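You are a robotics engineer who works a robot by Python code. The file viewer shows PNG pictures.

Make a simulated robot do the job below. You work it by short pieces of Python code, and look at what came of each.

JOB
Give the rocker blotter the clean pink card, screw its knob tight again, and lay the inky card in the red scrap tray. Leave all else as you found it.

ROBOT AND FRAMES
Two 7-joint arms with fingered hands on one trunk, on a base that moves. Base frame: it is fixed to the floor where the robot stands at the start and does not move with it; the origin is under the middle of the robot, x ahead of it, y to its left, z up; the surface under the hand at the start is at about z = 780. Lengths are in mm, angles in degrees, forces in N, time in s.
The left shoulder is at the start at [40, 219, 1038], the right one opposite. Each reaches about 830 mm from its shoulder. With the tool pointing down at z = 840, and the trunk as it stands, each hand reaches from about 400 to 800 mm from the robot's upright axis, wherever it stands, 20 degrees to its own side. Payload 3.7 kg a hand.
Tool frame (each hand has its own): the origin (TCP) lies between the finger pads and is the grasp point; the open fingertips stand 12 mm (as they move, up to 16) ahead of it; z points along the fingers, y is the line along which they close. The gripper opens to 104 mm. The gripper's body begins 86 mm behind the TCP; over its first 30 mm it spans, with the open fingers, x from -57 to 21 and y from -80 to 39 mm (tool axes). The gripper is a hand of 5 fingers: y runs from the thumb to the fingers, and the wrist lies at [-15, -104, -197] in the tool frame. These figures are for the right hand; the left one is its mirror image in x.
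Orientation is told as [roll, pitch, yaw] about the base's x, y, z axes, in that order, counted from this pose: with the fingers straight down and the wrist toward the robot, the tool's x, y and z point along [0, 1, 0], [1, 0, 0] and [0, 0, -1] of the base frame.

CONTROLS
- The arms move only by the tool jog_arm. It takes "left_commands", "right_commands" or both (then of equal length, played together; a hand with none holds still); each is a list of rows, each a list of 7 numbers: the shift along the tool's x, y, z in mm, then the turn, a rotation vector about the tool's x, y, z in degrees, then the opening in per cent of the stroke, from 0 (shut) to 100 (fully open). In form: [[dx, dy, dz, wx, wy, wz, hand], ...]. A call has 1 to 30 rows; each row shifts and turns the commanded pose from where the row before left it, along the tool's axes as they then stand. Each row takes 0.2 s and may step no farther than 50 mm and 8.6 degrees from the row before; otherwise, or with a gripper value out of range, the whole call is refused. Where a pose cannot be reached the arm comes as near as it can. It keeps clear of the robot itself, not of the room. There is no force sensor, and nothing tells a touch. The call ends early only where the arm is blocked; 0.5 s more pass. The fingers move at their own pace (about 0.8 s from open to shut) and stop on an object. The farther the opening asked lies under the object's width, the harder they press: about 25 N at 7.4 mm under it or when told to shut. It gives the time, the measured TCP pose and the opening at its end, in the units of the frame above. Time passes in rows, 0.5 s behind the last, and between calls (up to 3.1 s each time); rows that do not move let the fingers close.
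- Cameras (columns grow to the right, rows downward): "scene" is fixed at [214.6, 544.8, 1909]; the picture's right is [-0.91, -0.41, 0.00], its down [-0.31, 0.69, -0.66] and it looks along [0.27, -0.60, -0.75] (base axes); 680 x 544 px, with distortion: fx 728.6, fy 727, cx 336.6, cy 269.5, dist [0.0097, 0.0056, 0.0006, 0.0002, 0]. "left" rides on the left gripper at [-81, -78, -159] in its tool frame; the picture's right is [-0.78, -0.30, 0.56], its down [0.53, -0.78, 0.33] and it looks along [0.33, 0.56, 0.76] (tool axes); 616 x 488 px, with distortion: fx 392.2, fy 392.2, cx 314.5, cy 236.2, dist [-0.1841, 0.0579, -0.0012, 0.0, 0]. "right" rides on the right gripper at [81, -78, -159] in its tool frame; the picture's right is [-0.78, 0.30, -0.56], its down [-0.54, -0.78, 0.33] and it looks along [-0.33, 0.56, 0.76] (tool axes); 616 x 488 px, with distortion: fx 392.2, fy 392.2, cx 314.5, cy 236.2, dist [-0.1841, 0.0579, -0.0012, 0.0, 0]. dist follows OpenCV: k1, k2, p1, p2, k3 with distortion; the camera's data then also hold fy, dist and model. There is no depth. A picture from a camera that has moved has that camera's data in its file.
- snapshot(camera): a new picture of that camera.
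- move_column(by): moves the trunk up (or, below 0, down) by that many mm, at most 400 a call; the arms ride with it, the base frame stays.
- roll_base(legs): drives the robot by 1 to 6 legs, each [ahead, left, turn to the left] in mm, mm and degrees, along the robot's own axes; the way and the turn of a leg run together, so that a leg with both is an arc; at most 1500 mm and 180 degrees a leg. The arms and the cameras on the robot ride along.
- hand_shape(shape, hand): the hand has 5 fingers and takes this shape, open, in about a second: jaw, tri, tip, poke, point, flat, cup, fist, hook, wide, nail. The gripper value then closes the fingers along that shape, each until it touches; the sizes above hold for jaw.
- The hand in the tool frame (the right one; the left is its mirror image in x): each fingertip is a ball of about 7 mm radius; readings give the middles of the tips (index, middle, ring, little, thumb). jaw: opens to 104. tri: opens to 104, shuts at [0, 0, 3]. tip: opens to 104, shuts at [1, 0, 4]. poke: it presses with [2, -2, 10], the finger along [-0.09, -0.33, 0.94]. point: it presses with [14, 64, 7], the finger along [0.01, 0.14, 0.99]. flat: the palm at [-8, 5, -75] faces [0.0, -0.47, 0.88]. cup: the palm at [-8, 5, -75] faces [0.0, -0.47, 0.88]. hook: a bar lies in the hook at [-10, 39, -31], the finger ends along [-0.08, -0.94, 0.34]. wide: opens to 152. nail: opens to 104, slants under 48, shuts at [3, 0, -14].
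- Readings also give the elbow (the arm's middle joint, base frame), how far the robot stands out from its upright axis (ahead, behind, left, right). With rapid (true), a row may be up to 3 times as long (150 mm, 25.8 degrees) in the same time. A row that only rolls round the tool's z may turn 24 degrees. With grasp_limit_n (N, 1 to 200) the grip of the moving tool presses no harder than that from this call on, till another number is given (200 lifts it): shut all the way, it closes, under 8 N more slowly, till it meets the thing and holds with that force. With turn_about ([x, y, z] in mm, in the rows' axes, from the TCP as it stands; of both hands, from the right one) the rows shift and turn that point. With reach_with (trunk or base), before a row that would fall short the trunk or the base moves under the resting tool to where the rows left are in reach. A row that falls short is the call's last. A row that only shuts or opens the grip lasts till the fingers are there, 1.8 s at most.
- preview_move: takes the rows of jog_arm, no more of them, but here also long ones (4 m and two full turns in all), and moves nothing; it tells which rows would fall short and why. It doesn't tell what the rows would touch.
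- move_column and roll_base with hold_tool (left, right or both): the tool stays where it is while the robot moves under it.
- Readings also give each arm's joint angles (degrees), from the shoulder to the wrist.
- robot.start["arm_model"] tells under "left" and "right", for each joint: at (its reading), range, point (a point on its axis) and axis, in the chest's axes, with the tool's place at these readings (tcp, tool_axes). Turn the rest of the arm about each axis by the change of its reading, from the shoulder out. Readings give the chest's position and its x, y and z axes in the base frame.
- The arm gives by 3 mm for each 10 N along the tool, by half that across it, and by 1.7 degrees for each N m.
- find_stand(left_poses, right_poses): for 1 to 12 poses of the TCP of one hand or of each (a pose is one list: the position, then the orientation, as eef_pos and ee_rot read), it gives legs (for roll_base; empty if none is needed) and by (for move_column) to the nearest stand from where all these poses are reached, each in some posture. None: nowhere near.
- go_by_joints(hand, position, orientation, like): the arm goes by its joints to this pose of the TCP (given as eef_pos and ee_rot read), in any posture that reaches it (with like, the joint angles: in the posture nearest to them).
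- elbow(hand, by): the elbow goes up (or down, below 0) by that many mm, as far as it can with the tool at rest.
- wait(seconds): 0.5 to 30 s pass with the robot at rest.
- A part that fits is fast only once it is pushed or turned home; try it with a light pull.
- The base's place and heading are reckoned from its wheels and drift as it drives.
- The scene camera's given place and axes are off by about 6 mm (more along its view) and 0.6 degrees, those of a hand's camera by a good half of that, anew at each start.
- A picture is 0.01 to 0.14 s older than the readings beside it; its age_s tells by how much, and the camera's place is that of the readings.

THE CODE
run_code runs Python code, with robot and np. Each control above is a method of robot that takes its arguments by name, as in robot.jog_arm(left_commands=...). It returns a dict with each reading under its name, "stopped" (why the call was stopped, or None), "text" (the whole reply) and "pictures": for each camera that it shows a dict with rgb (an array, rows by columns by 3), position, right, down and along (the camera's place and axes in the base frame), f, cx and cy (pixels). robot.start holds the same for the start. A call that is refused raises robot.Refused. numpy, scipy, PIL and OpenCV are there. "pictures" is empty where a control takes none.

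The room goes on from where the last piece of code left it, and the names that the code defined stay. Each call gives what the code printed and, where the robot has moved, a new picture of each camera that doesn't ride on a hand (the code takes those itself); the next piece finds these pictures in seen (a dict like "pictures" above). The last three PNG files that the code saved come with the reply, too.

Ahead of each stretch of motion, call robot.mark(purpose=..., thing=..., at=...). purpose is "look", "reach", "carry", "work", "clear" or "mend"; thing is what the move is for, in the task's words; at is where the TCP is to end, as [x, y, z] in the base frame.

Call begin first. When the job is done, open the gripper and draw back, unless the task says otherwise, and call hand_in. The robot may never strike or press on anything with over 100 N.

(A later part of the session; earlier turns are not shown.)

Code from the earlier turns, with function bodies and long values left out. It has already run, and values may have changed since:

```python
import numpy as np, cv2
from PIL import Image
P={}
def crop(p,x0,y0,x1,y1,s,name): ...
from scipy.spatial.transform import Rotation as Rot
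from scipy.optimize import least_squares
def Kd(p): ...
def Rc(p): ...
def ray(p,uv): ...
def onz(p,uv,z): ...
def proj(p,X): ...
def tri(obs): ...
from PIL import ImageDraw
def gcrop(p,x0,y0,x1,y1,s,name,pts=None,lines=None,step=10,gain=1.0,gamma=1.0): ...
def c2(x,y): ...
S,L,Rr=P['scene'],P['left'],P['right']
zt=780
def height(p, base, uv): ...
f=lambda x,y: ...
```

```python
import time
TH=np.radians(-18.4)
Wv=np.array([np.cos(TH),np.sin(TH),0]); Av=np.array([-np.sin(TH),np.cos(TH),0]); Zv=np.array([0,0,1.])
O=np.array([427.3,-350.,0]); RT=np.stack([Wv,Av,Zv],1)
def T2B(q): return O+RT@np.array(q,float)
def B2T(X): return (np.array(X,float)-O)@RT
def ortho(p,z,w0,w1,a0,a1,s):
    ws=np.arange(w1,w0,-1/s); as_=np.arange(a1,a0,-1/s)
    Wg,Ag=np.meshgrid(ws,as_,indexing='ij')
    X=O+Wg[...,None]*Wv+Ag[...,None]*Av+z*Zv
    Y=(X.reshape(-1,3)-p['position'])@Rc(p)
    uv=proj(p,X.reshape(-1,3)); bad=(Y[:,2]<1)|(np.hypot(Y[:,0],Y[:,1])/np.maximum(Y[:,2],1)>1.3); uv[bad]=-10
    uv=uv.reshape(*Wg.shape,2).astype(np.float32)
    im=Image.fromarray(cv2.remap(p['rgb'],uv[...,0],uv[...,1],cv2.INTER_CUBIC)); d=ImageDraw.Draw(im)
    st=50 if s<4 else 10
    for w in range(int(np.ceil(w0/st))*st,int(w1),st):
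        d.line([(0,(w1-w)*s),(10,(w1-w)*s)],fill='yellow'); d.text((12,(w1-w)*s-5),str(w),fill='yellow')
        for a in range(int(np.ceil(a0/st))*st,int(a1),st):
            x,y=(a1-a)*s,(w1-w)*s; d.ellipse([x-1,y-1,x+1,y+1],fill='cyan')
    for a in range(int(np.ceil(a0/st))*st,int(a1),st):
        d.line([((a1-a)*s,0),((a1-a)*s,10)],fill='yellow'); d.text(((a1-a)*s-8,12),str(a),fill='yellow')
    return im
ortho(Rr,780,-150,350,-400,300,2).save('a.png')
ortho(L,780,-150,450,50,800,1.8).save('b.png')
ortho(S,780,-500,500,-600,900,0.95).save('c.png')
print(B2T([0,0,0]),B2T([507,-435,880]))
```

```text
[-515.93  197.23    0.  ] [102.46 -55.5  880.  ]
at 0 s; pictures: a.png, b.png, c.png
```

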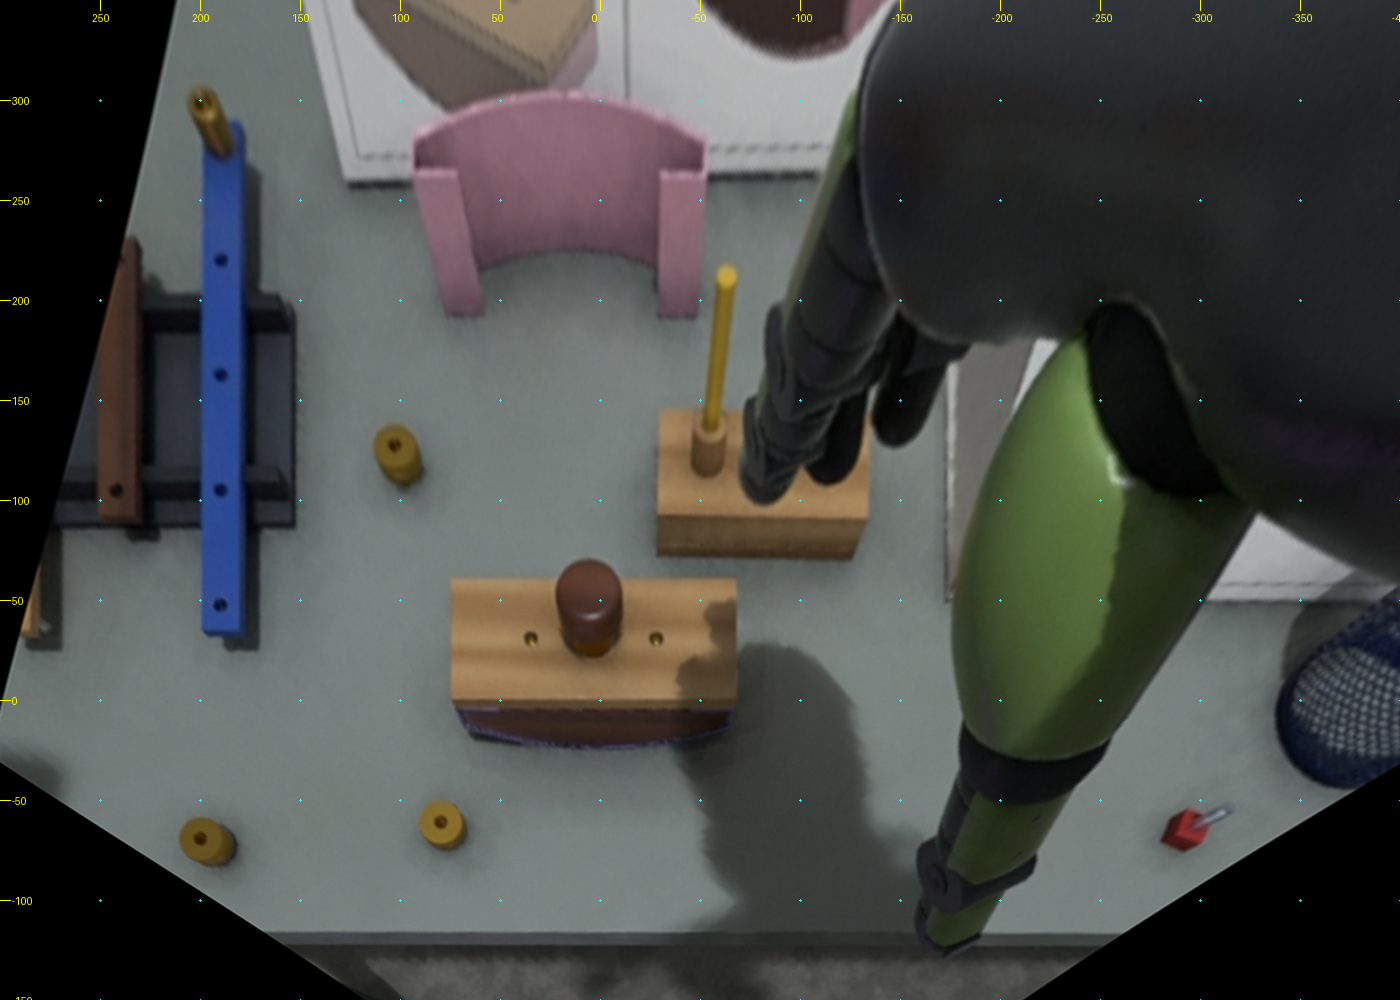

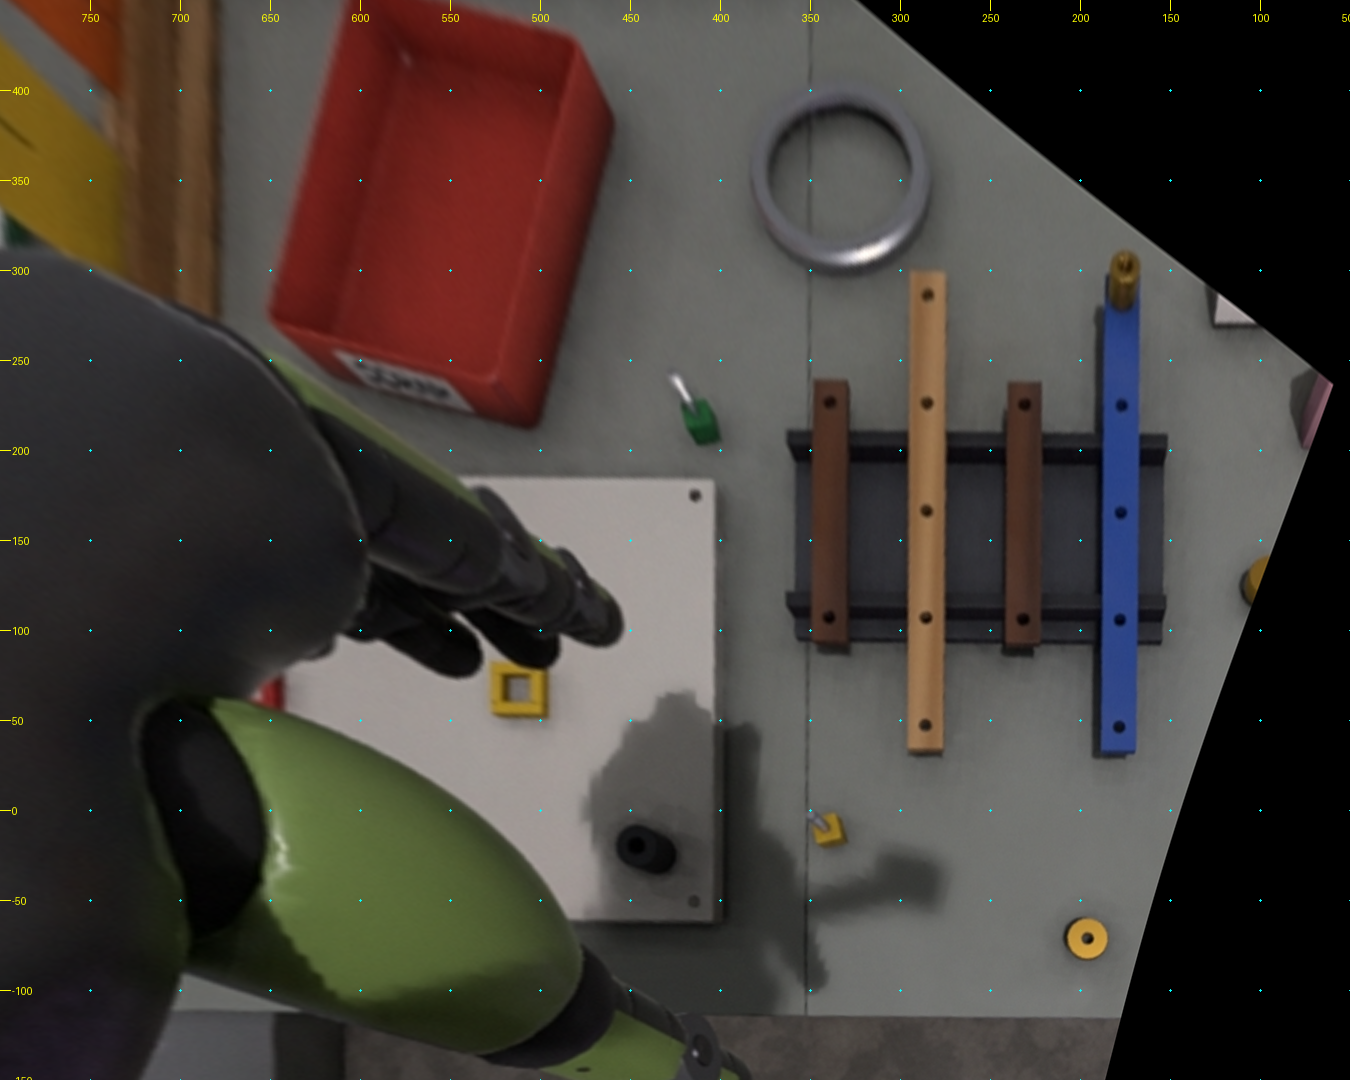

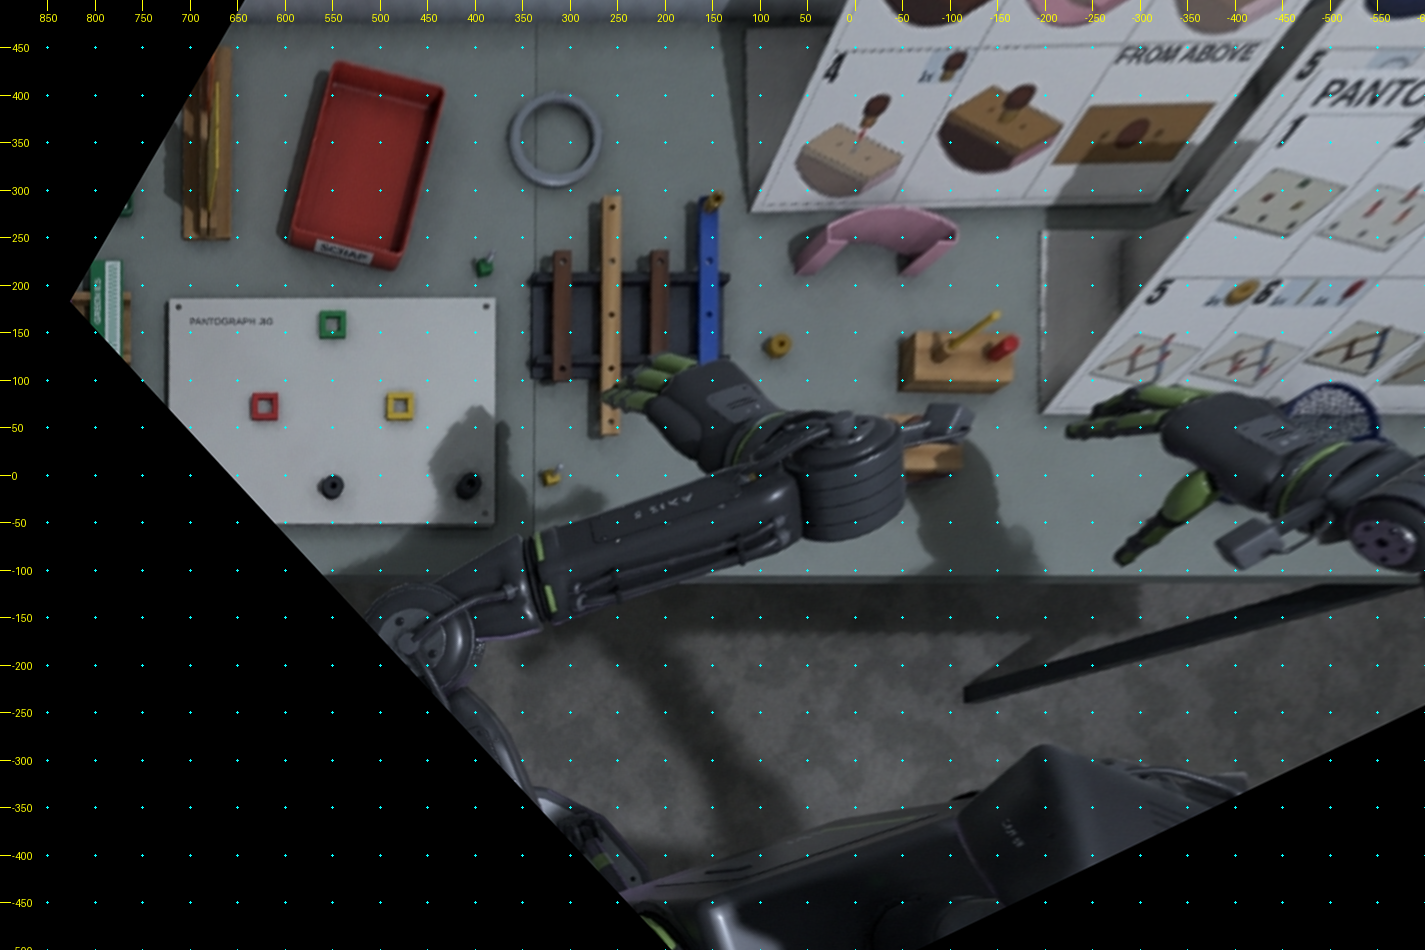

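```python
AM=robot.start['arm_model']
R0=np.array([[0,1,0],[1,0,0],[0,0,-1.]]).T
def rpy2R(e): return Rot.from_euler('xyz',e,degrees=True).as_matrix()@R0
def R2rpy(R): return Rot.from_matrix(R@R0.T).as_euler('xyz',degrees=True)
def rv(axis,deg): a=np.array(axis,float); return Rot.from_rotvec(a/np.linalg.norm(a)*np.radians(deg)).as_matrix()
st=robot.start
CH=np.array(st['chest position']); CA=np.array(st['chest axes']).T
def fk(h,q,ch=None,ca=None,full=False):
    ch=CH if ch is None else ch; ca=CA if ca is None else ca
    m=AM[h]; R=np.eye(3); t=np.zeros(3); pts=[]; axs=[]
    for i in range(7):
        p=np.array(m['point'][i]); ax=np.array(m['axis'][i]); ax=ax/np.linalg.norm(ax)
        pts.append(R@p+t); axs.append(R@ax)
        th=np.radians(q[i]-m['at'][i]); K=np.array([[0,-ax[2],ax[1]],[ax[2],0,-ax[0]],[-ax[1],ax[0],0]])
        Ri=np.eye(3)+np.sin(th)*K+(1-np.cos(th))*K@K
        t=t+R@(p-Ri@p); R=R@Ri
    tcp=R@np.array(m['tcp'])+t; Rt=R@np.array(m['tool_axes']).T
    if full: return ch+ca@tcp,ca@Rt,np.array([ch+ca@x for x in pts]),np.array([ca@x for x in axs])
    return ch+ca@tcp,ca@Rt
def ik(h,p,R,q0,ch=None,ca=None,reg=0.02,mid=0.0,margin=3):
    rg=np.array(AM[h]['range']); q0=np.clip(q0,rg[:,0]+margin+.1,rg[:,1]-margin-.1)
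    c=rg.mean(1); hw=(rg[:,1]-rg[:,0])/2
    def f(q):
        P_,R_=fk(h,q,ch,ca)
        return np.r_[P_-p,Rot.from_matrix(R_@R.T).as_rotvec()*200,reg*(q-q0),mid*((q-c)/hw)**3]
    s=least_squares(f,q0,bounds=(rg[:,0]+margin,rg[:,1]-margin),max_nfev=60)
    return s.x,np.linalg.norm(s.fun[:6])
for h in ['left','right']:
    print(fk(h,st[h+'_joint angles'])[0],st[h+'_eef_pos'])
def Rdown(yaw): return rv(Zv,np.degrees(TH)+yaw)@R0   # yaw relative to table frame
def Rtilt(R,deg): return R@rv([0,1,0],deg)
# holder: left, tilted toward +a
for th in [30,45,55,65]:
    R=Rtilt(Rdown(0),-th); 
    q,e=ik('left',T2B([0,25,810]),R,st['left_joint angles'],reg=0.002,mid=1)
    print(th,RT.T@R[:,2],q,round(e,1),B2T(fk('left',q,full=True)[2][3]),B2T(fk('left',q,full=True)[2][5]))
q=np.array(st['right_joint angles'])
for y in range(0,241,20):
    q,e=ik('right',T2B([0,0,853]),Rdown(y),q,reg=0.002,mid=1); print(y,q,round(e,1),B2T(fk('right',q,full=True)[2][3]))
q=np.array(st['right_joint angles'])
for y in range(0,-121,-20):
    q,e=ik('right',T2B([0,0,853]),Rdown(y),q,reg=0.002,mid=1); print(y,q,round(e,1),B2T(fk('right',q,full=True)[2][3]))
```

```text
[452.17 -24.84 983.9 ] [453.7, -26.5, 984.2]
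[ 304.13 -386.16  968.05] [305.7, -387.2, 967.2]
30 [-0.   -0.5  -0.87] [ 75.42 -17.88 -85.66  67.78  45.3  -55.05  85.1 ] 0.0 [-239.46  397.02  964.65] [-104.45  136.64  973.33]
45 [-0.   -0.71 -0.71] [ 67.75 -11.5  -82.36  72.78  40.95 -43.35  89.12] 0.0 [-251.6   428.53  923.91] [-104.45  175.11  938.88]
55 [-0.   -0.82 -0.57] [ 62.15  -8.65 -79.9   73.79  39.12 -34.51  90.1 ] 0.0 [-264.78  440.49  895.65] [-104.45  195.21  910.86]
65 [-0.   -0.91 -0.42] [ 56.69  -6.99 -77.55  72.97  39.57 -24.78  89.1 ] 0.0 [-279.84  445.16  869.64] [-104.45  210.13  879.77]
0 [-24.45 113.86  16.03 127.6   62.17 -56.79  80.9 ] 0.0 [-249.92 -249.03 1151.18]
20 [-16.74 106.3   10.23 124.3   70.98 -47.5   49.44] 0.0 [-270.83 -272.43 1120.6 ]
40 [-14.84 102.03   9.61 118.05  90.5  -43.24  11.97] 0.0 [-277.11 -280.93 1099.78]
60 [-23.86 102.53  17.7  109.86 113.83 -45.33 -25.39] 0.0 [-267.21 -276.36 1098.42]
80 [-36.16 106.7   27.27 100.73 132.51 -53.37 -56.6 ] 0.0 [-245.14 -261.5  1107.93]
100 [-46.09 112.75  33.86  91.58 143.46 -64.85 -80.48] 0.0 [-216.98 -238.44 1117.98]
120 [-53.24 119.52  37.78  83.33 148.2  -76.98 -99.62] 0.0 [-188.66 -209.8  1125.  ]
140 [ -58.08  126.14   39.96   76.9   148.41  -87.92 -116.37] 0.0 [-164.59 -179.21 1129.13]
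160 [ -60.93  131.96   41.06   73.21  145.12  -96.5  -132.06] 0.0 [-147.16 -150.75 1132.36]
180 [ -62.05  136.46   41.66   72.92  139.08 -102.11 -147.03] 0.0 [-136.8  -128.1  1136.59]
200 [ -61.78  139.35   42.2    76.07  131.05 -104.79 -161.09] 0.0 [-132.6  -113.59 1142.6 ]
220 [ -63.    137.53   49.3    84.5   118.   -107.49 -169.  ] 8.1 [-133.62 -120.85 1136.98]
240 [ -63.    135.35   53.97   98.71  105.64 -107.88 -169.  ] 37.7 [-137.58 -131.01 1134.88]
0 [-24.45 113.86  16.03 127.6   62.17 -56.79  80.9 ] 0.0 [-249.92 -249.03 1151.18]
-20 [-33.27 121.04  24.23 127.29  63.8  -68.88 104.18] 0.0 [-222.05 -218.33 1170.38]
-40 [-40.   128.31  30.27 123.44  71.83 -78.84 122.54] 0.0 [-195.87 -183.37 1183.32]
-60 [-45.   134.44  34.05 116.79  82.59 -86.26 137.35] 0.0 [-175.28 -151.22 1188.7 ]
-80 [-48.73 139.22  35.68 108.37  94.14 -91.54 149.78] 0.0 [-160.26 -124.84 1188.94]
-100 [-51.59 142.73  35.5   99.18 105.78 -95.23 160.76] 0.0 [-149.57 -104.93 1186.15]
-120 [-54.23 144.    34.76  89.23 116.94 -98.53 169.  ] 6.5 [-142.01  -96.48 1178.3 ]
at 0 s; pictures: none, as the robot has not moved
```

```python
from scipy.spatial.transform import Slerp
LAST=dict(robot.start); LOG=[]
CMD={h:[np.array(LAST[h+'_eef_pos'],float),rpy2R(LAST[h+'_ee_rot']),100.] for h in ['left','right']}
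OPEN={'left':104.,'right':104.}
def meas(h,r=None):
    r=LAST if r is None else r
    return np.array(r[h+'_eef_pos'],float),rpy2R(r[h+'_ee_rot'])
def ease(n):
    t=np.arange(1,n+1)/n
    return t if n<4 else 0.55*t+0.45*(3*t*t-2*t**3)
def seg(p0,R0_,o0,p1,R1,o1,n=None,v=35,wv=6.5,lin=False):
    ang=np.degrees(np.linalg.norm(Rot.from_matrix(R0_.T@R1).as_rotvec()))
    if n is None: n=int(max(1,np.ceil(np.linalg.norm(p1-p0)/v),np.ceil(ang/wv)))
    w=Rot.from_matrix(R0_.T@R1).as_rotvec()
    ts=np.arange(1,n+1)/n if lin else ease(n)
    return [(p0+(p1-p0)*t,R0_@Rot.from_rotvec(w*t).as_matrix(),o0+(o1-o0)*t) for t in ts]
def spline(h,wps,n=None,v=35,wv=6.5,start=None):
    # smooth path through waypoints [(p,R,o)...]
    from scipy.interpolate import PchipInterpolator
    W=[tuple(CMD[h]) if start is None else start]+list(wps)
    d=[0]
    for a,b in zip(W[:-1],W[1:]):
        ang=np.degrees(np.linalg.norm(Rot.from_matrix(a[1].T@b[1]).as_rotvec()))
        d.append(d[-1]+max(np.linalg.norm(b[0]-a[0])/v,ang/wv,0.3))
    d=np.array(d)
    if n is None: n=int(np.ceil(d[-1]*1.08))
    fp=PchipInterpolator(d,np.array([w[0] for w in W])); sl=Slerp(d,Rot.from_matrix([w[1] for w in W]))
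    ts=np.minimum(ease(n)*d[-1],d[-1])
    return [(fp(t),sl(t).as_matrix(),float(np.interp(t,d,[w[2] for w in W]))) for t in ts]
def rows_of(h,path):
    p,R,_=CMD[h]; rows=[]
    for p1,R1,o in path:
        d=R.T@(p1-p); w=np.degrees(Rot.from_matrix(R.T@R1).as_rotvec())
        d[np.abs(d)<1e-6]=0; w[np.abs(w)<1e-6]=0
        rows.append([float(x) for x in d]+[float(x) for x in w]+[float(np.clip(o,0,100))]); p,R=p1,R1
    return rows
def pack(left,right):
    n=max(len(left or []),len(right or [])); kw={}
    for h,pa in (('left',left),('right',right)):
        if pa: pa=list(pa)+[pa[-1]]*(n-len(pa)); kw[h+'_commands']=rows_of(h,pa)
    return kw
def show(hs=('left','right')):
    for h in hs:
        p,R=meas(h); e=p-CMD[h][0]; er=np.degrees(Rot.from_matrix(R@CMD[h][1].T).as_rotvec())
        print(h,'T',B2T(p),'err',e@RT,'rot err',er@RT,'open',LAST[h+'_opening'],'q',LAST[h+'_joint angles'])
def go(left=None,right=None,quiet=False,**k):
    global LAST
    r=robot.jog_arm(**pack(left,right),**k); LAST=r; LOG.append({a:b for a,b in r.items() if a!='pictures'})
    for h,pa in (('left',left),('right',right)):
        if pa: CMD[h]=[np.array(pa[-1][0]),np.array(pa[-1][1]),pa[-1][2]]
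    if r['stopped']: print('STOPPED',r['stopped'],r['text'])
    if not quiet: show([h for h,pa in (('left',left),('right',right)) if pa])
    return r
def prev(left=None,right=None):
    r=robot.preview_move(**pack(left,right)); print(r['text'][:900]); return r
PIC=[]
def snap(c,tag=''):
    r=robot.snapshot(camera=c); p=dict(r['pictures'][c]); p['cam']=c; p['tag']=tag
    src=r if 'left_eef_pos' in r else LAST
    p['rd']={a:b for a,b in src.items() if a not in('pictures','text','arm_model')}
    p['cmd']={h:[np.array(CMD[h][0]),np.array(CMD[h][1]),CMD[h][2]] for h in CMD}
    PIC.append(p); return p
for c in P: P[c]['cam']=c; P[c]['rd']={a:b for a,b in robot.start.items() if a not in('pictures','text','arm_model')}; P[c]['cmd']={h:list(CMD[h]) for h in CMD}; PIC.append(P[c])
# knob
kb=T2B([0,0,824]); 
print(height(Rr,kb,(246,187.5)))
RH=Rtilt(Rdown(0),-45)
pL=T2B([0,30,810.5])-RH[:,2]*95
pathL=spline('left',[(pL,RH,78)]); pathR=spline('right',[(T2B([0,0,935]),Rdown(55),55)],n=len(pathL))
print(len(pathL),B2T(pL))
r=prev(pathL,pathR); print(r.keys())
```

```text
(np.float64(27.66419148566681), np.float64(1.2039331755672031))
9 [ -0.    97.18 877.68]
every row is in reach
left fingertips at the last pose, as now bent (base frame): [[510.0, -281.0, 880.0], [515.0, -271.0, 868.0], [520.0, -257.0, 858.0], [525.0, -233.0, 861.0], [401.0, -239.0, 877.0]]
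right fingertips at the last pose, as now bent (base frame): [[470.0, -310.0, 933.0], [481.0, -323.0, 932.0], [491.0, -336.0, 936.0], [499.0, -350.0, 955.0], [380.0, -384.0, 934.0]]
dict_keys(['stopped', 'text', 'every row is in reach', 'left fingertips at the last pose, as now bent (base frame)', 'right fingertips at the last pose, as now bent (base frame)', 'pictures'])
at 0 s; pictures: scene
```

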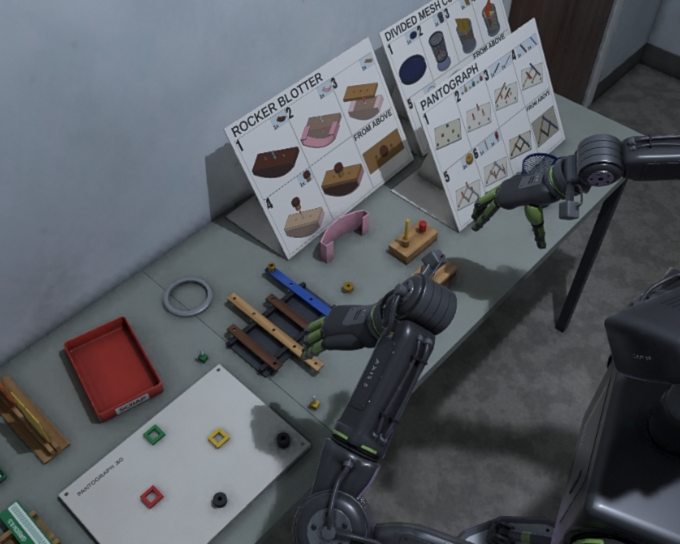

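```python
robot.mark(purpose='reach',thing='rocker blotter body (left hand) and its knob (right hand)',at=[float(x) for x in T2B([0,0,850])])
r=go(pathL,pathR); print(r['text'])
L1=snap('left','pre'); R1=snap('right','pre')
Image.fromarray(L1['rgb']).resize((1232,976),Image.LANCZOS).save('l.png')
Image.fromarray(R1['rgb']).resize((1232,976),Image.LANCZOS).save('r.png')
for p in [L,Rr,L1,R1]:
    tp,tR=meas(p['cam'],p['rd']); print(p['cam'],tR.T@(p['position']-tp),np.degrees(Rot.from_matrix(tR.T@Rc(p)).as_rotvec()))
```

```text
left T [ -0.    99.17 876.6 ] err [-0.    1.99 -1.08] rot err [-0.1  0.1  0.1] open 79.5 q [69.6, -0.3, -71.5, 86.5, 48.4, -53.3, 81.7]
right T [ -0.44   0.38 935.4 ] err [-0.44  0.38  0.4 ] rot err [ 0.16 -0.12 -0.3 ] open 56.8 q [-7.8, 108.9, 12.8, 110.0, 119.2, -51.9, -17.1]
time_s: 3.0
left_eef_pos: [458.6, -255.9, 876.6]
left_ee_rot: [-45.1, 0.1, -18.3]
left_opening: 79.5
left_shape: jaw
left_fingertips: [[-5.7, 48.4, 3.8], [11.3, 46.7, 4.6], [26.4, 47.1, -0.1], [42.5, 47.2, -13.9], [-0.1, -48.4, 3.1]]
left_joint angles: [69.6, -0.3, -71.5, 86.5, 48.4, -53.3, 81.7]
left_elbow: [341.8, 201.0, 933.4]
right_eef_pos: [427.0, -349.5, 935.4]
right_ee_rot: [0.0, -0.2, 36.3]
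right_opening: 56.8
right_shape: jaw
right_fingertips: [[5.9, 34.7, 3.7], [-10.6, 35.0, 4.3], [-26.8, 37.6, 0.3], [-43.4, 37.4, -11.8], [-0.5, -35.7, 2.6]]
right_joint angles: [-7.8, 108.9, 12.8, 110.0, 119.2, -51.9, -17.1]
right_elbow: [71.2, -518.0, 1139.9]
left joints allow a turn about the tool's z of: [30.0, -80.0]
right joints allow a turn about the tool's z of: [180.0, -160.0]
trunk travel left (down, up): [-275.0, 196.0]
robot x, y, heading: [3.3, -2.6, -0.2]
stands out: [540.0, 410.0, 276.0, 593.0]
chest position: [2.2, -1.6, 1036.4]
chest axes: [[1.0, 0.0, -0.0011], [0.0, 1.0, 0.0023], [0.0011, -0.0023, 1.0]]
left [ -83.19  -77.45 -157.35] [ -38.39  -38.51 -143.6 ]
right [  82.08  -79.8  -158.96] [-38.64  38.45 143.56]
left [ -81.58  -79.54 -158.35] [ -38.45  -38.5  -143.67]
right [  81.02  -78.65 -160.68] [-38.56  38.33 143.64]
at 3 s; pictures: scene, l.png, r.png
```

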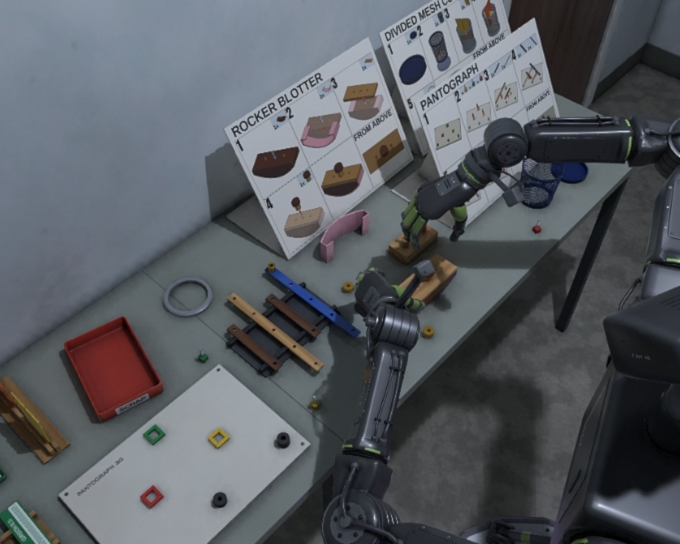

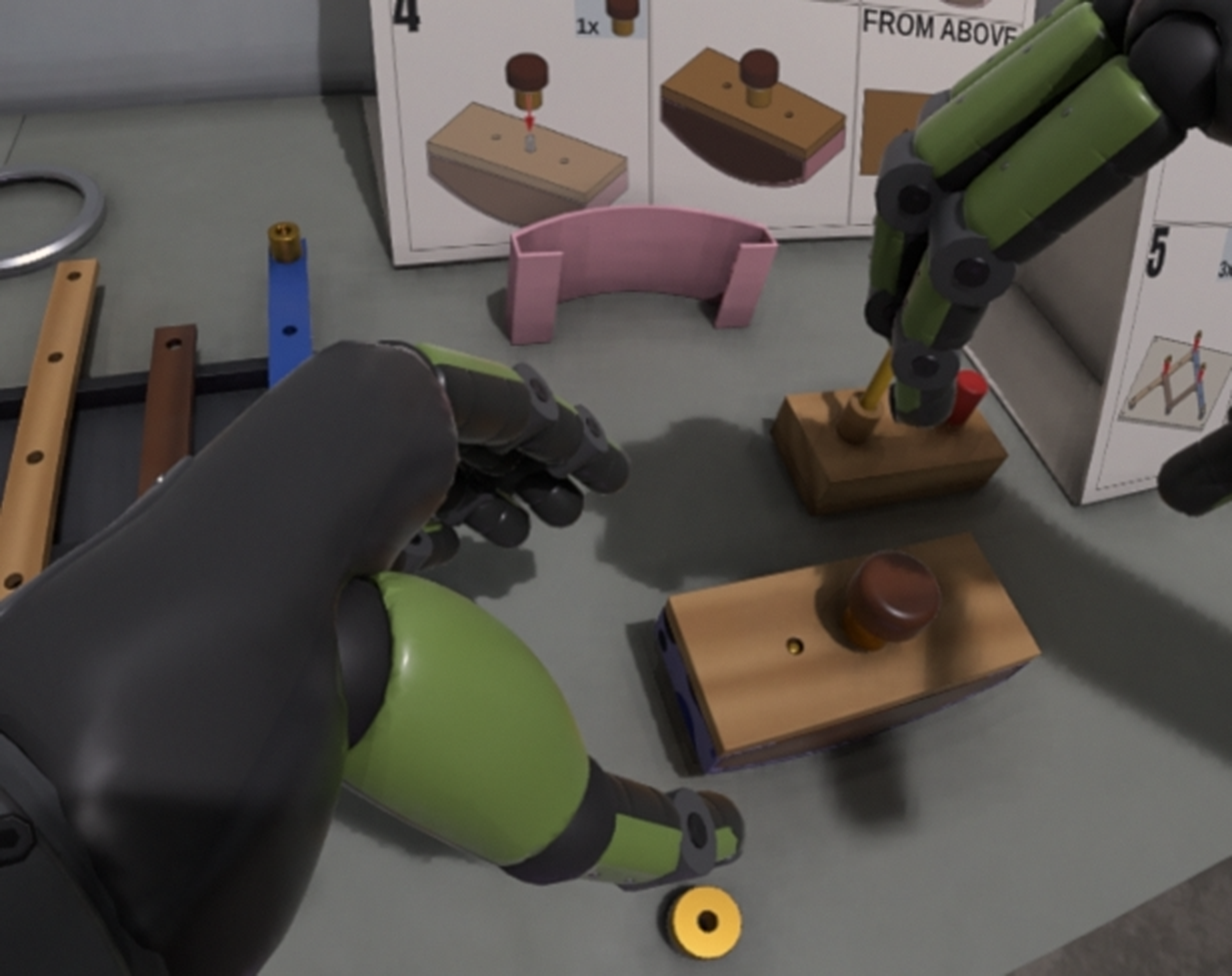

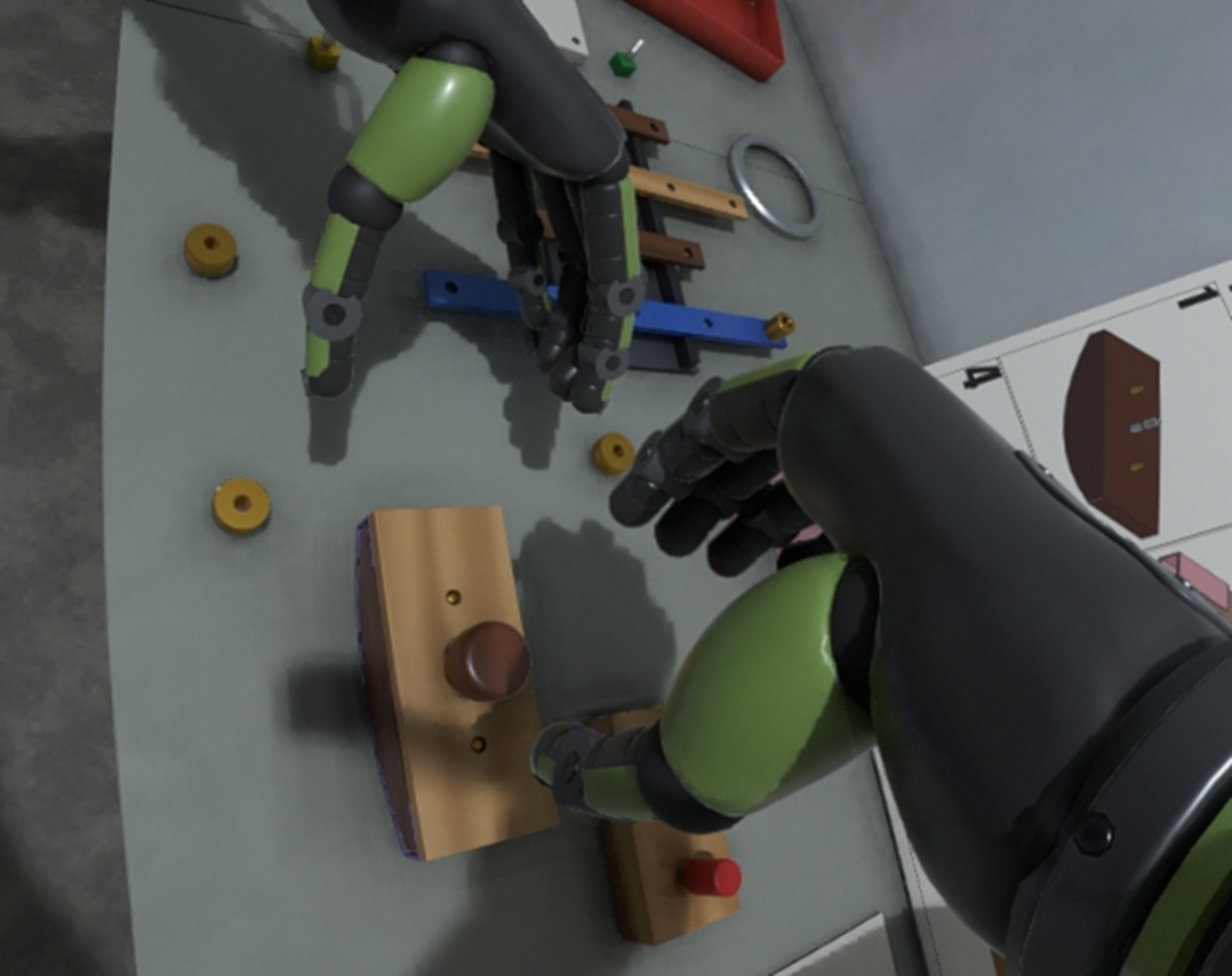

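```python
S1=snap('scene','pre')
for p in [L,Rr,L1,R1]:
    tp,tR,_=p['cmd'][p['cam']]; print(p['cam'],tR.T@(p['position']-tp),np.degrees(Rot.from_matrix(tR.T@Rc(p)).as_rotvec()))
def gray(p):
    if 'g' not in p: p['g']=p['rgb'].astype(np.float32).mean(2)
    return p['g']
def blob(p,uv,r=4.0):
    g=p['rgb'].astype(np.float32).max(2); u,v=uv
    for it in range(4):
        n=int(r+3); x0,y0=int(round(u))-n,int(round(v))-n
        if x0<0 or y0<0: return uv
        w=g[y0:y0+2*n+1,x0:x0+2*n+1]; Y,X=np.mgrid[y0:y0+w.shape[0],x0:x0+w.shape[1]]
        d=np.hypot(X-u,Y-v); bg=np.median(w[(d>r-0.5)&(d<r+1.2)]); lo=w[d<r].min()
        k=np.clip((bg-w)/(bg-lo+1e-6),0.2,0.6)-0.2; k[d>r]=0
        u,v=(k*X).sum()/k.sum(),(k*Y).sum()/k.sum()
    return (u,v)
def corner(p,uv,w=3):
    q=np.array([[uv]],np.float32); cv2.cornerSubPix(gray(p),q,(w,w),(-1,-1),(3,40,0.01)); q=q[0,0]
    return tuple(q) if np.hypot(*(q-uv))<1.5 else uv
IM={'L':L,'Rr':Rr,'L1':L1,'R1':R1,'S':S}
F={
'wA':('b',{'Rr':(234,379),'L1':(708,921),'R1':(243,502)}),
'wB':('b',{'L':(1152,640),'Rr':(56,191),'R1':(211,243)}),
'wC':('b',{'Rr':(468,194),'R1':(617,451),'S':(696,571)}),
'b1':('b',{'L':(1118,378),'Rr':(269,127),'R1':(451,287)}),
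'b2':('b',{'L':(1081,274),'Rr':(348,97)}),
'b3':('b',{'L':(1047,185),'Rr':(417,73),'S':(622,597)}),
'b4':('b',{'L':(1015,107),'Rr':(476,54),'L1':(290,330),'R1':(709,323),'S':(582,568)}),
't5':('b',{'L':(823,114),'L1':(73,275),'R1':(733,203),'S':(469,597)}),
't4':('b',{'L':(839,180),'L1':(55,357),'R1':(670,187),'S':(508,628)}),
't3':('b',{'L':(856,255),'L1':(35,457),'S':(548,660)}),
'br':('b',{'L':(924,144),'L1':(174,343),'R1':(689,252),'S':(545,598)}),
'br2':('b',{'L':(975,310),'Rr':(294,35)}),
'bl':('b',{'L':(761,214),'R1':(654,126),'S':(467,658)}),
'bh':('b',{'L':(664,321),'R1':(576,41),'S':(437,740)}),
'bh2':('b',{'L':(686,677),'S':(605,888)}),
'p_nl':('c',{'Rr':(339,327),'L1':(721,753),'R1':(374,510)}),
'p_fl':('c',{'Rr':(421,276),'L1':(670,596),'R1':(500,505)}),
'p_fr':('c',{'Rr':(589,472),'L1':(969,532),'R1':(558,824)}),
'p_nr':('c',{'Rr':(525,538),'L1':(1041,652),'R1':(426,861)}),
'k_A0':('c',{'Rr':(560,191),'L1':(513,345),'S':(654,527)}),
'k_A1':('c',{'Rr':(579,213),'L1':(553,341)}),
'k_B1':('c',{'Rr':(663,315),'L1':(715,329),'S':(723,471)}),
'k_B0':('c',{'Rr':(680,337),'L1':(751,325)}),
'sheet':('c',{'L':(1080,19),'Rr':(570,108),'L1':(394,265),'S':(577,518)}),
'blk':('c',{'Rr':(669,536),'R1':(637,941)}),
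}
OBS=[]
for n,(t,d) in F.items():
    for k,xy in d.items():
        uv=c2(*xy); q=blob(IM[k],uv,3.0 if k=='S' else (6.5 if (n,k) in[('wA','L1')] else 4.5)) if t=='b' else corner(IM[k],uv)
        OBS.append((n,IM[k],np.array(q),0.4 if t=='b' else 0.6))
def tiles(obs,name,n=10,s=5,cols=12):
    W=(2*n+1)*s; sheet=Image.new('RGB',(W*cols,W*((len(obs)+cols-1)//cols)))
    for i,(nm,p,uv,_) in enumerate(obs):
        M=np.array([[s,0,W/2-uv[0]*s-.5],[0,s,W/2-uv[1]*s-.5]]); t=Image.fromarray(cv2.warpAffine(p['rgb'],M,(W,W),flags=cv2.INTER_CUBIC))
        d=ImageDraw.Draw(t); c=W/2; d.line([(c-4,c),(c+4,c)],fill='lime'); d.line([(c,c-4),(c,c+4)],fill='lime'); d.text((1,1),nm+' '+p['cam'][0],fill='yellow')
        sheet.paste(t,(W*(i%cols),W*(i//cols)))
    sheet.save(name)
tiles(OBS,'a.png')
```

```text
left [ -83.19  -77.45 -157.35] [ -38.39  -38.51 -143.6 ]
right [  82.08  -79.8  -158.96] [-38.64  38.45 143.56]
left [ -79.33  -79.34 -159.14] [ -38.39  -38.52 -143.85]
right [  82.01  -78.73 -160.8 ] [-38.78  38.53 143.88]
at 3 s; pictures: a.png
```

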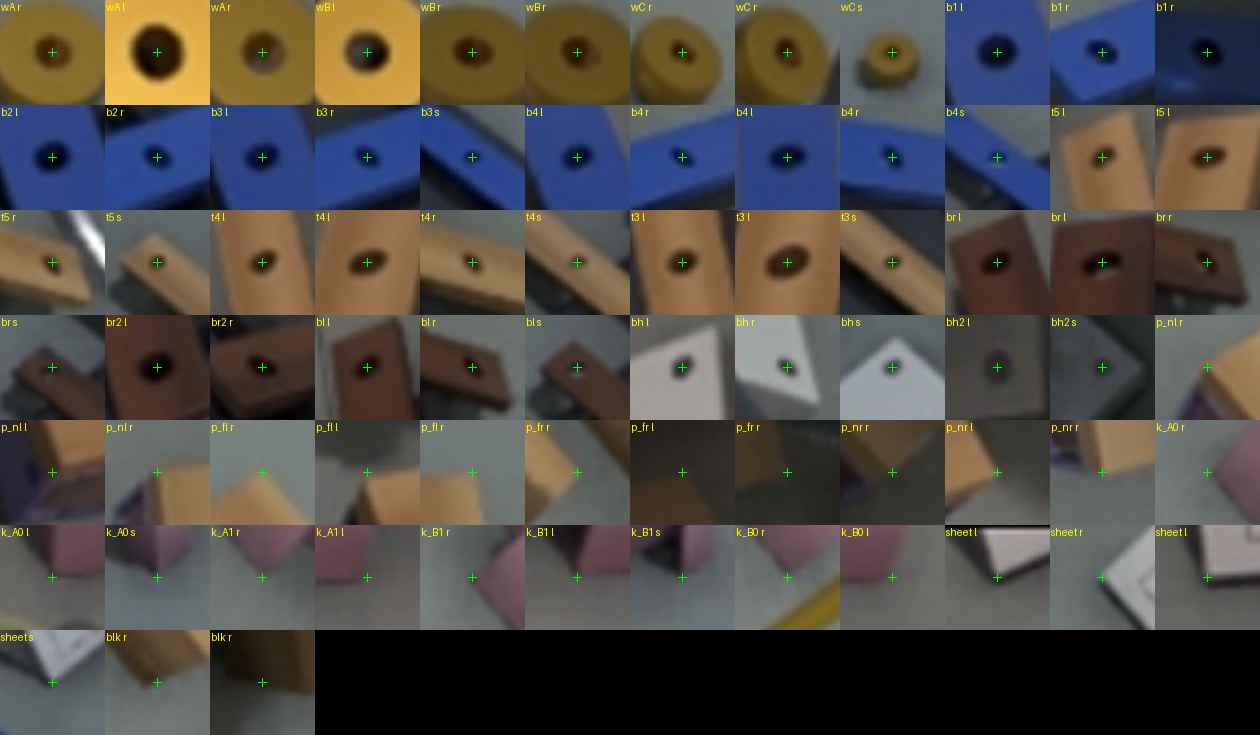

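```python
from scipy.ndimage import map_coordinates, gaussian_filter1d
def ex(v): return Rot.from_rotvec(np.radians(v)).as_matrix()
def lg(R): return np.degrees(Rot.from_matrix(R).as_rotvec())
MT={'left':np.array([-81.,-78,-159]),'right':np.array([81.,-78,-159])}
MR={'left':ex([-38.5,-38.45,-143.62]),'right':ex([-38.5,38.45,143.62])}
V={}; PR={}
def var(n,val,sig=None,mean=None):
    V[n]=np.array(val,float).ravel()
    if sig is not None: PR[n]=(np.array(V[n] if mean is None else mean,float).copy(),np.ones_like(V[n])*np.array(sig,float))
    elif n in PR: del PR[n]
for c in ['left','right']: var('m_'+c,np.zeros(6),[2.5]*3+[.35]*3)
var('m_scene',np.zeros(6),[6]*3+[.6]*3)
def regpic(p):
    if 'id' in p: return
    p['id']=[i for i,q in enumerate(PIC) if q is p][0]; c=p['cam']
    if c=='scene': return
    tp,tR=meas(c,p['rd']); R2=Rc(p)@MR[c].T; Rm=ex(lg(R2@tR.T)/2)@tR
    p['tool0']=((tp+p['position']-Rm@MT[c])/2,Rm); var('t%d'%p['id'],np.zeros(6),[.7]*3+[.08]*3)
def toolpose(p):
    d=V['t%d'%p['id']]; return p['tool0'][0]+d[:3],ex(d[3:])@p['tool0'][1]
def campose(p):
    c=p['cam']; m=V['m_'+c]
    if c=='scene': return p['position']+m[:3],Rc(p)@ex(m[3:])
    tp,tR=toolpose(p); return tp+tR@(MT[c]+m[:3]),tR@MR[c]@ex(m[3:])
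def pj(p,X,cp=None):
    o,R=campose(p) if cp is None else cp
    Y=(np.asarray(X,float).reshape(-1,3)-o)@R
    x=Y[:,0]/Y[:,2]; y=Y[:,1]/Y[:,2]; k1,k2,p1,p2,k3=p['dist']; r2=x*x+y*y
    f=1+k1*r2+k2*r2*r2
    return np.stack([p['f']*(x*f+2*p1*x*y+p2*(r2+2*x*x))+p['cx'],p['fy']*(y*f+p1*(r2+2*y*y)+2*p2*x*y)+p['cy']],1)
def cal(p):
    regpic(p); o,R=campose(p); q=dict(p); q.update(position=o,right=R[:,0],down=R[:,1],along=R[:,2]); return q
# objects: local axes x=w (width), y=a (length), z=up in the assembled pose
OB={}
def obj(n,p,R,sig=None): OB[n]=(np.array(p,float),np.array(R,float)); var('o_'+n,np.zeros(6),sig)
def opose(n):
    d=V['o_'+n]; p,R=OB[n]; return p+R@d[:3],R@ex(d[3:])
def ln(a,b,n,lo=.06,hi=.94): t=np.linspace(lo,hi,n)[:,None]; a=np.array(a,float); b=np.array(b,float); return a+(b-a)*t,np.tile((b-a)/np.linalg.norm(b-a),(n,1))
var('plate',[62,26,8,28,3.0],[3,3,2,3,1])      # half length, half width, thickness, hole offset, hole radius; origin: middle of top face
var('card',[62,26,16.5,36,19.5,1.6],[3,3,3,3,3,.5]) # half length, half width, end height, depth, tab length, thickness; origin: middle of tab plane (outer)
def circ(c,r,n,a0=0,a1=360):
    t=np.radians(np.linspace(a0,a1,n,endpoint=False)); return np.array(c,float)+r*np.stack([np.cos(t),np.sin(t),0*t],1),np.stack([-np.sin(t),np.cos(t),0*t],1)
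def arc(x,hl,he,D,n,y0,y1,off=0):
    s=D-he; R=(hl*hl+s*s)/(2*s); zc=-D+R; R=R-off; y=np.linspace(y0,y1,n); z=zc-np.sqrt(R*R-y*y)
    return np.stack([x+0*y,y,z],1),np.stack([0*y,(zc-z)/R,y/R],1)
SG={'+':1,'-':-1}
def e_plate(k):
    hl,hw,T,ho,hr=V['plate']; z=0 if k[0]=='t' else -T
    if k[0] in 'tb' and k[1]=='x': s=SG[k[2]]; return ln([s*hw,-hl,z],[s*hw,hl,z],30,.03,.97)
    if k[0] in 'tb' and k[1]=='y': s=SG[k[2]]; return ln([-hw,s*hl,z],[hw,s*hl,z],14)
    if k[0]=='h': return circ([0,{'+':ho,'-':-ho,'0':0}[k[1]],0],hr if k[1]!='0' else V['hole0'][0],12)
var('hole0',[3.8],[1])
def e_card(k):
    hl,hw,he,D,tl,t=V['card']; a=k.split(':'); nm=a[0]; s=SG[a[1][0]]
    if nm in('arc','arci'): return arc(s*hw,hl,he,D,30,-hl+4,hl-4,0 if nm=='arc' else t)
    if nm=='cor': return ln([-hw,s*hl,0],[hw,s*hl,0],14)
    if nm=='cor2': return ln([-hw,s*hl,-he],[hw,s*hl,-he],14)
    if nm=='tip': return ln([-hw,s*(hl-tl),0],[hw,s*(hl-tl),0],14)
    if nm=='tipi': return ln([-hw,s*(hl-tl),-t],[hw,s*(hl-tl),-t],14)
    sy=SG[a[1][1]]
    if nm=='tab': return ln([s*hw,sy*hl,0],[s*hw,sy*(hl-tl),0],6,.15,.85)
    if nm=='tabi': return ln([s*hw,sy*hl,-t],[s*hw,sy*(hl-tl),-t],6,.3,.85)
    if nm=='end': return ln([s*hw,sy*hl,0],[s*hw,sy*hl,-he],5,.2,.8)
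EF={'plate':e_plate,'card':e_card}
def prof(p,uv,nr,rng,step=.25):
    if 'f32' not in p: p['f32']=(p['rgb'].astype(np.float32)/255)
    s=np.arange(-rng-2,rng+2.01,step); tg=np.stack([-nr[:,1],nr[:,0]],1); acc=0
    for t in (-1.2,-.4,.4,1.2):
        Q=uv[:,None,:]+nr[:,None,:]*s[None,:,None]+t*tg[:,None,:]
        acc=acc+np.stack([map_coordinates(p['f32'][...,c],[Q[...,1],Q[...,0]],order=1,mode='nearest') for c in range(3)],-1)/4
    return s,acc
class Ed:
    def __init__(s,p,o,kind,key,lo=0,hi=1,sig=.35,thr=0.012):
        regpic(p); s.p,s.o,s.kind,s.key,s.lo,s.hi,s.sig,s.thr=p,o,kind,key,lo,hi,sig,thr; s.idx=None
    def pts(s,op=None):
        X,T=EF[s.kind](s.key); po,Ro=opose(s.o) if op is None else op
        return po+X@Ro.T,T@Ro.T
    def search(s,rng):
        X,T=s.pts(); n=len(X); f=(np.arange(n)+.5)/n; uv=pj(s.p,X); d=pj(s.p,X+T*.2)-uv; d/=np.linalg.norm(d,axis=1)[:,None]+1e-12
        nr=np.stack([-d[:,1],d[:,0]],1); H,W=s.p['rgb'].shape[:2]
        ok=(f>=s.lo)&(f<=s.hi)&(uv[:,0]>3)&(uv[:,0]<W-4)&(uv[:,1]>3)&(uv[:,1]<H-4)
        if 'mask' in s.p:
            ij=np.clip(np.round(uv).astype(int),0,[W-1,H-1]); ok&=s.p['mask'][ij[:,1],ij[:,0]]==0
        t,a=prof(s.p,uv,nr,rng); g=np.linalg.norm(gaussian_filter1d(a,2.0,axis=1,order=1),axis=2)*4
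        off=np.zeros(n)
        for i in range(n):
            gi=g[i]; c=[j for j in range(1,len(t)-1) if abs(t[j])<=rng and gi[j]>=gi[j-1] and gi[j]>gi[j+1] and gi[j]>s.thr]
            if not c: ok[i]=False; continue
            j=max(c,key=lambda j:gi[j]*np.exp(-.5*(t[j]/(rng*.7))**2)); off[i]=t[j]+.25*.5*(gi[j-1]-gi[j+1])/(gi[j-1]-2*gi[j]+gi[j+1]-1e-12)
        s.idx=np.where(ok)[0]; s.m=(uv+nr*off[:,None])[s.idx]; s.n=nr[s.idx]
    def res(s,cache):
        if len(s.idx)==0: return np.zeros(0)
        k=('c',s.p['id']); 
        if k not in cache: cache[k]=campose(s.p)
        if s.o not in cache: cache[s.o]=opose(s.o)
        return ((pj(s.p,s.pts(cache[s.o])[0][s.idx],cache[k])-s.m)*s.n).sum(1)/s.sig
class Pt:
    def __init__(s,p,name,uv,sig=.4,fn=None): regpic(p); s.p,s.name,s.m,s.sig,s.fn=p,name,np.array(uv,float),sig,fn
    def search(s,rng): pass
    def res(s,cache):
        k=('c',s.p['id'])
        if k not in cache: cache[k]=campose(s.p)
        return (pj(s.p,V['x_'+s.name] if s.fn is None else s.fn(),cache[k])[0]-s.m)/s.sig
class Fn:
    def __init__(s,f): s.f=f; s.p=None
    def search(s,rng): pass
    def res(s,cache): return np.atleast_1d(s.f())
def solve(terms,free,rngs=(3,2,1.5),verbose=True):
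    sz=[len(V[n]) for n in free]; of=np.r_[0,np.cumsum(sz)]
    def put(x):
        for n,a,b in zip(free,of[:-1],of[1:]): V[n]=x[a:b].copy()
    def f(x):
        put(x); c={}
        r=np.concatenate([t.res(c) if isinstance(t,Fn) else rob(t.res(c)) for t in terms])
        return np.concatenate([r]+[(V[n]-PR[n][0])/PR[n][1] for n in free if n in PR])
    rob=lambda r: np.sign(r)*np.sqrt(2.25*np.log1p(r*r/2.25)) if hard else np.sign(r)*np.sqrt(8*(np.sqrt(1+r*r/4)-1))
    for i,rng in enumerate(rngs):
        hard=i>0
        for t in terms: t.search(rng)
        x=np.concatenate([V[n] for n in free])
        for it in range(8):
            r=f(x); J=np.stack([(f(x+np.eye(len(x))[j]*1e-3)-r)/1e-3 for j in range(len(x))],1)
            Hs=J.T@J+1e-6*np.eye(len(x)); dx=-np.linalg.solve(Hs,J.T@r); a=1.3 if it else 1
            while a>.05 and (f(x+a*dx)**2).sum()>(r**2).sum(): a/=2
            x=x+a*dx
            if np.abs(a*dx).max()<.01: break
        put(x)
    sd=np.sqrt(np.diag(np.linalg.inv(Hs))); c={}
    r=np.concatenate([t.res(c)*t.sig for t in terms if not isinstance(t,Fn)])
    if verbose: print('n',len(r),'median px',round(float(np.median(np.abs(r))),3),'rms',round(float(r.std()),3))
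    return {n:sd[a:b] for n,a,b in zip(free,of[:-1],of[1:])}
def overlay(p,terms,name,s=None,pad=14,gamma=.75,extra=None,box=None):
    ts=[t for t in terms if isinstance(t,Ed) and t.p is p]
    U=[pj(p,t.pts()[0]) for t in ts]+[pj(p,e) for e in (extra or [])]; A=np.concatenate(U); H,W=p['rgb'].shape[:2]
    x0,y0=np.clip(A.min(0)-pad,0,None).astype(int); x1,y1=np.minimum(A.max(0)+pad,[W,H]).astype(int)
    if box: x0,y0,x1,y1=box
    s=s or min(1100/(x1-x0),1000/(y1-y0))
    gcrop(p,x0,y0,x1,y1,s,name,gamma=gamma); im=Image.open(name); d=ImageDraw.Draw(im)
    T=lambda q:((q[0]-x0+.5)*s,(q[1]-y0+.5)*s)
    for u in U: d.line([T(q) for q in u],fill=(0,255,255))
    for t in ts:
        if t.idx is not None:
            for q in t.m: X,Y=T(q); d.ellipse([X-1.5,Y-1.5,X+1.5,Y+1.5],fill=(255,0,0))
    im.save(name)
for p in PIC: regpic(p)
PT=[]
for n in F:
    ob=[(p,uv,s) for nm,p,uv,s in OBS if nm==n]
    if F[n][0]=='c' and n!='sheet': continue
    var('x_'+n,tri([(p,uv) for p,uv,s in ob])[0])
    PT+=[Pt(p,n,uv,.35 if F[n][0]=='b' else .7) for p,uv,s in ob]
XS=sorted({'x_'+t.name for t in PT})
TS=lambda *ps:['t%d'%p['id'] for p in ps]
sd=solve(PT,XS+['m_left','m_right','m_scene']+TS(L,Rr,L1,R1),rngs=(1,1))
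for n in ['m_left','m_right','m_scene']+TS(L,Rr,L1,R1): print(n,V[n],sd[n])
for n in XS: print(n,B2T(V[n]))
for n in F:
    if F[n][0]=='c': X,e=tri([(cal(p),uv) for nm,p,uv,s in OBS if nm==n]); print(n,B2T(X),e)
```

```text
n 102 median px 0.056 rms 0.108
m_left [-0.86  3.91  3.77 -0.23  0.12  0.06] [1.41 1.48 1.32 0.18 0.21 0.14]
m_right [ 3.25 -1.18 -3.36  0.18  0.1   0.3 ] [1.69 1.49 1.62 0.21 0.2  0.16]
m_scene [ 0.73  2.3  -1.36 -0.52 -0.02  0.3 ] [4.9  5.47 5.58 0.22 0.23 0.22]
t1 [-0.09  0.01 -0.3  -0.    0.03  0.02] [0.62 0.65 0.66 0.08 0.08 0.07]
t2 [ 0.   -0.09  0.09  0.01  0.01 -0.04] [0.63 0.63 0.63 0.08 0.07 0.07]
t3 [ 0.36 -0.17  0.06  0.   -0.01 -0.  ] [0.62 0.64 0.66 0.08 0.08 0.08]
t4 [-0.28  0.22  0.18  0.01 -0.02  0.03] [0.62 0.63 0.62 0.08 0.08 0.07]
x_b1 [ 35.19 182.29 803.29]
x_b2 [ 89.77 182.03 803.41]
x_b3 [144.52 181.77 803.42]
x_b4 [199.23 181.34 803.48]
x_bh [161.24 405.59 792.99]
x_bh2 [-52.48 407.14 791.83]
x_bl [200.13 330.43 803.81]
x_br [198.84 230.51 804.31]
x_br2 [ 90.16 231.48 803.08]
x_sheet [260.31 129.85 785.82]
x_t3 [145.45 281.35 803.14]
x_t4 [200.14 281.08 803.53]
x_t5 [254.29 280.75 804.16]
x_wA [-64.67  80.58 794.62]
x_wB [-72.12 197.81 794.25]
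x_wC [118.9  102.65 794.37]
p_nl [-21.5   67.34 821.19] [0.4, 0.6, 0.2]
p_fl [ 30.4   66.68 824.98] [0.5, 0.8, 0.4]
p_fr [ 30.8  -59.33 823.13] [0.4, 0.3, 0.2]
p_nr [-22.92 -59.06 823.87] [0.2, 0.3, 0.5]
k_A0 [196.88  81.62 781.62] [0.4, 0.6, 0.3]
k_A1 [195.14  61.24 783.17] [0.6, 0.6]
k_B1 [195.9  -26.14 781.33] [0.5, 0.5, 0.2]
k_B0 [193.24 -45.85 782.92] [0.5, 0.5]
sheet [260.35 129.85 785.71] [0.2, 0.1, 0.3, 0.2]
blk [  83.25 -128.55  772.86] [1.1, 1.1]
at 3 s; pictures: none, as the robot has not moved
```

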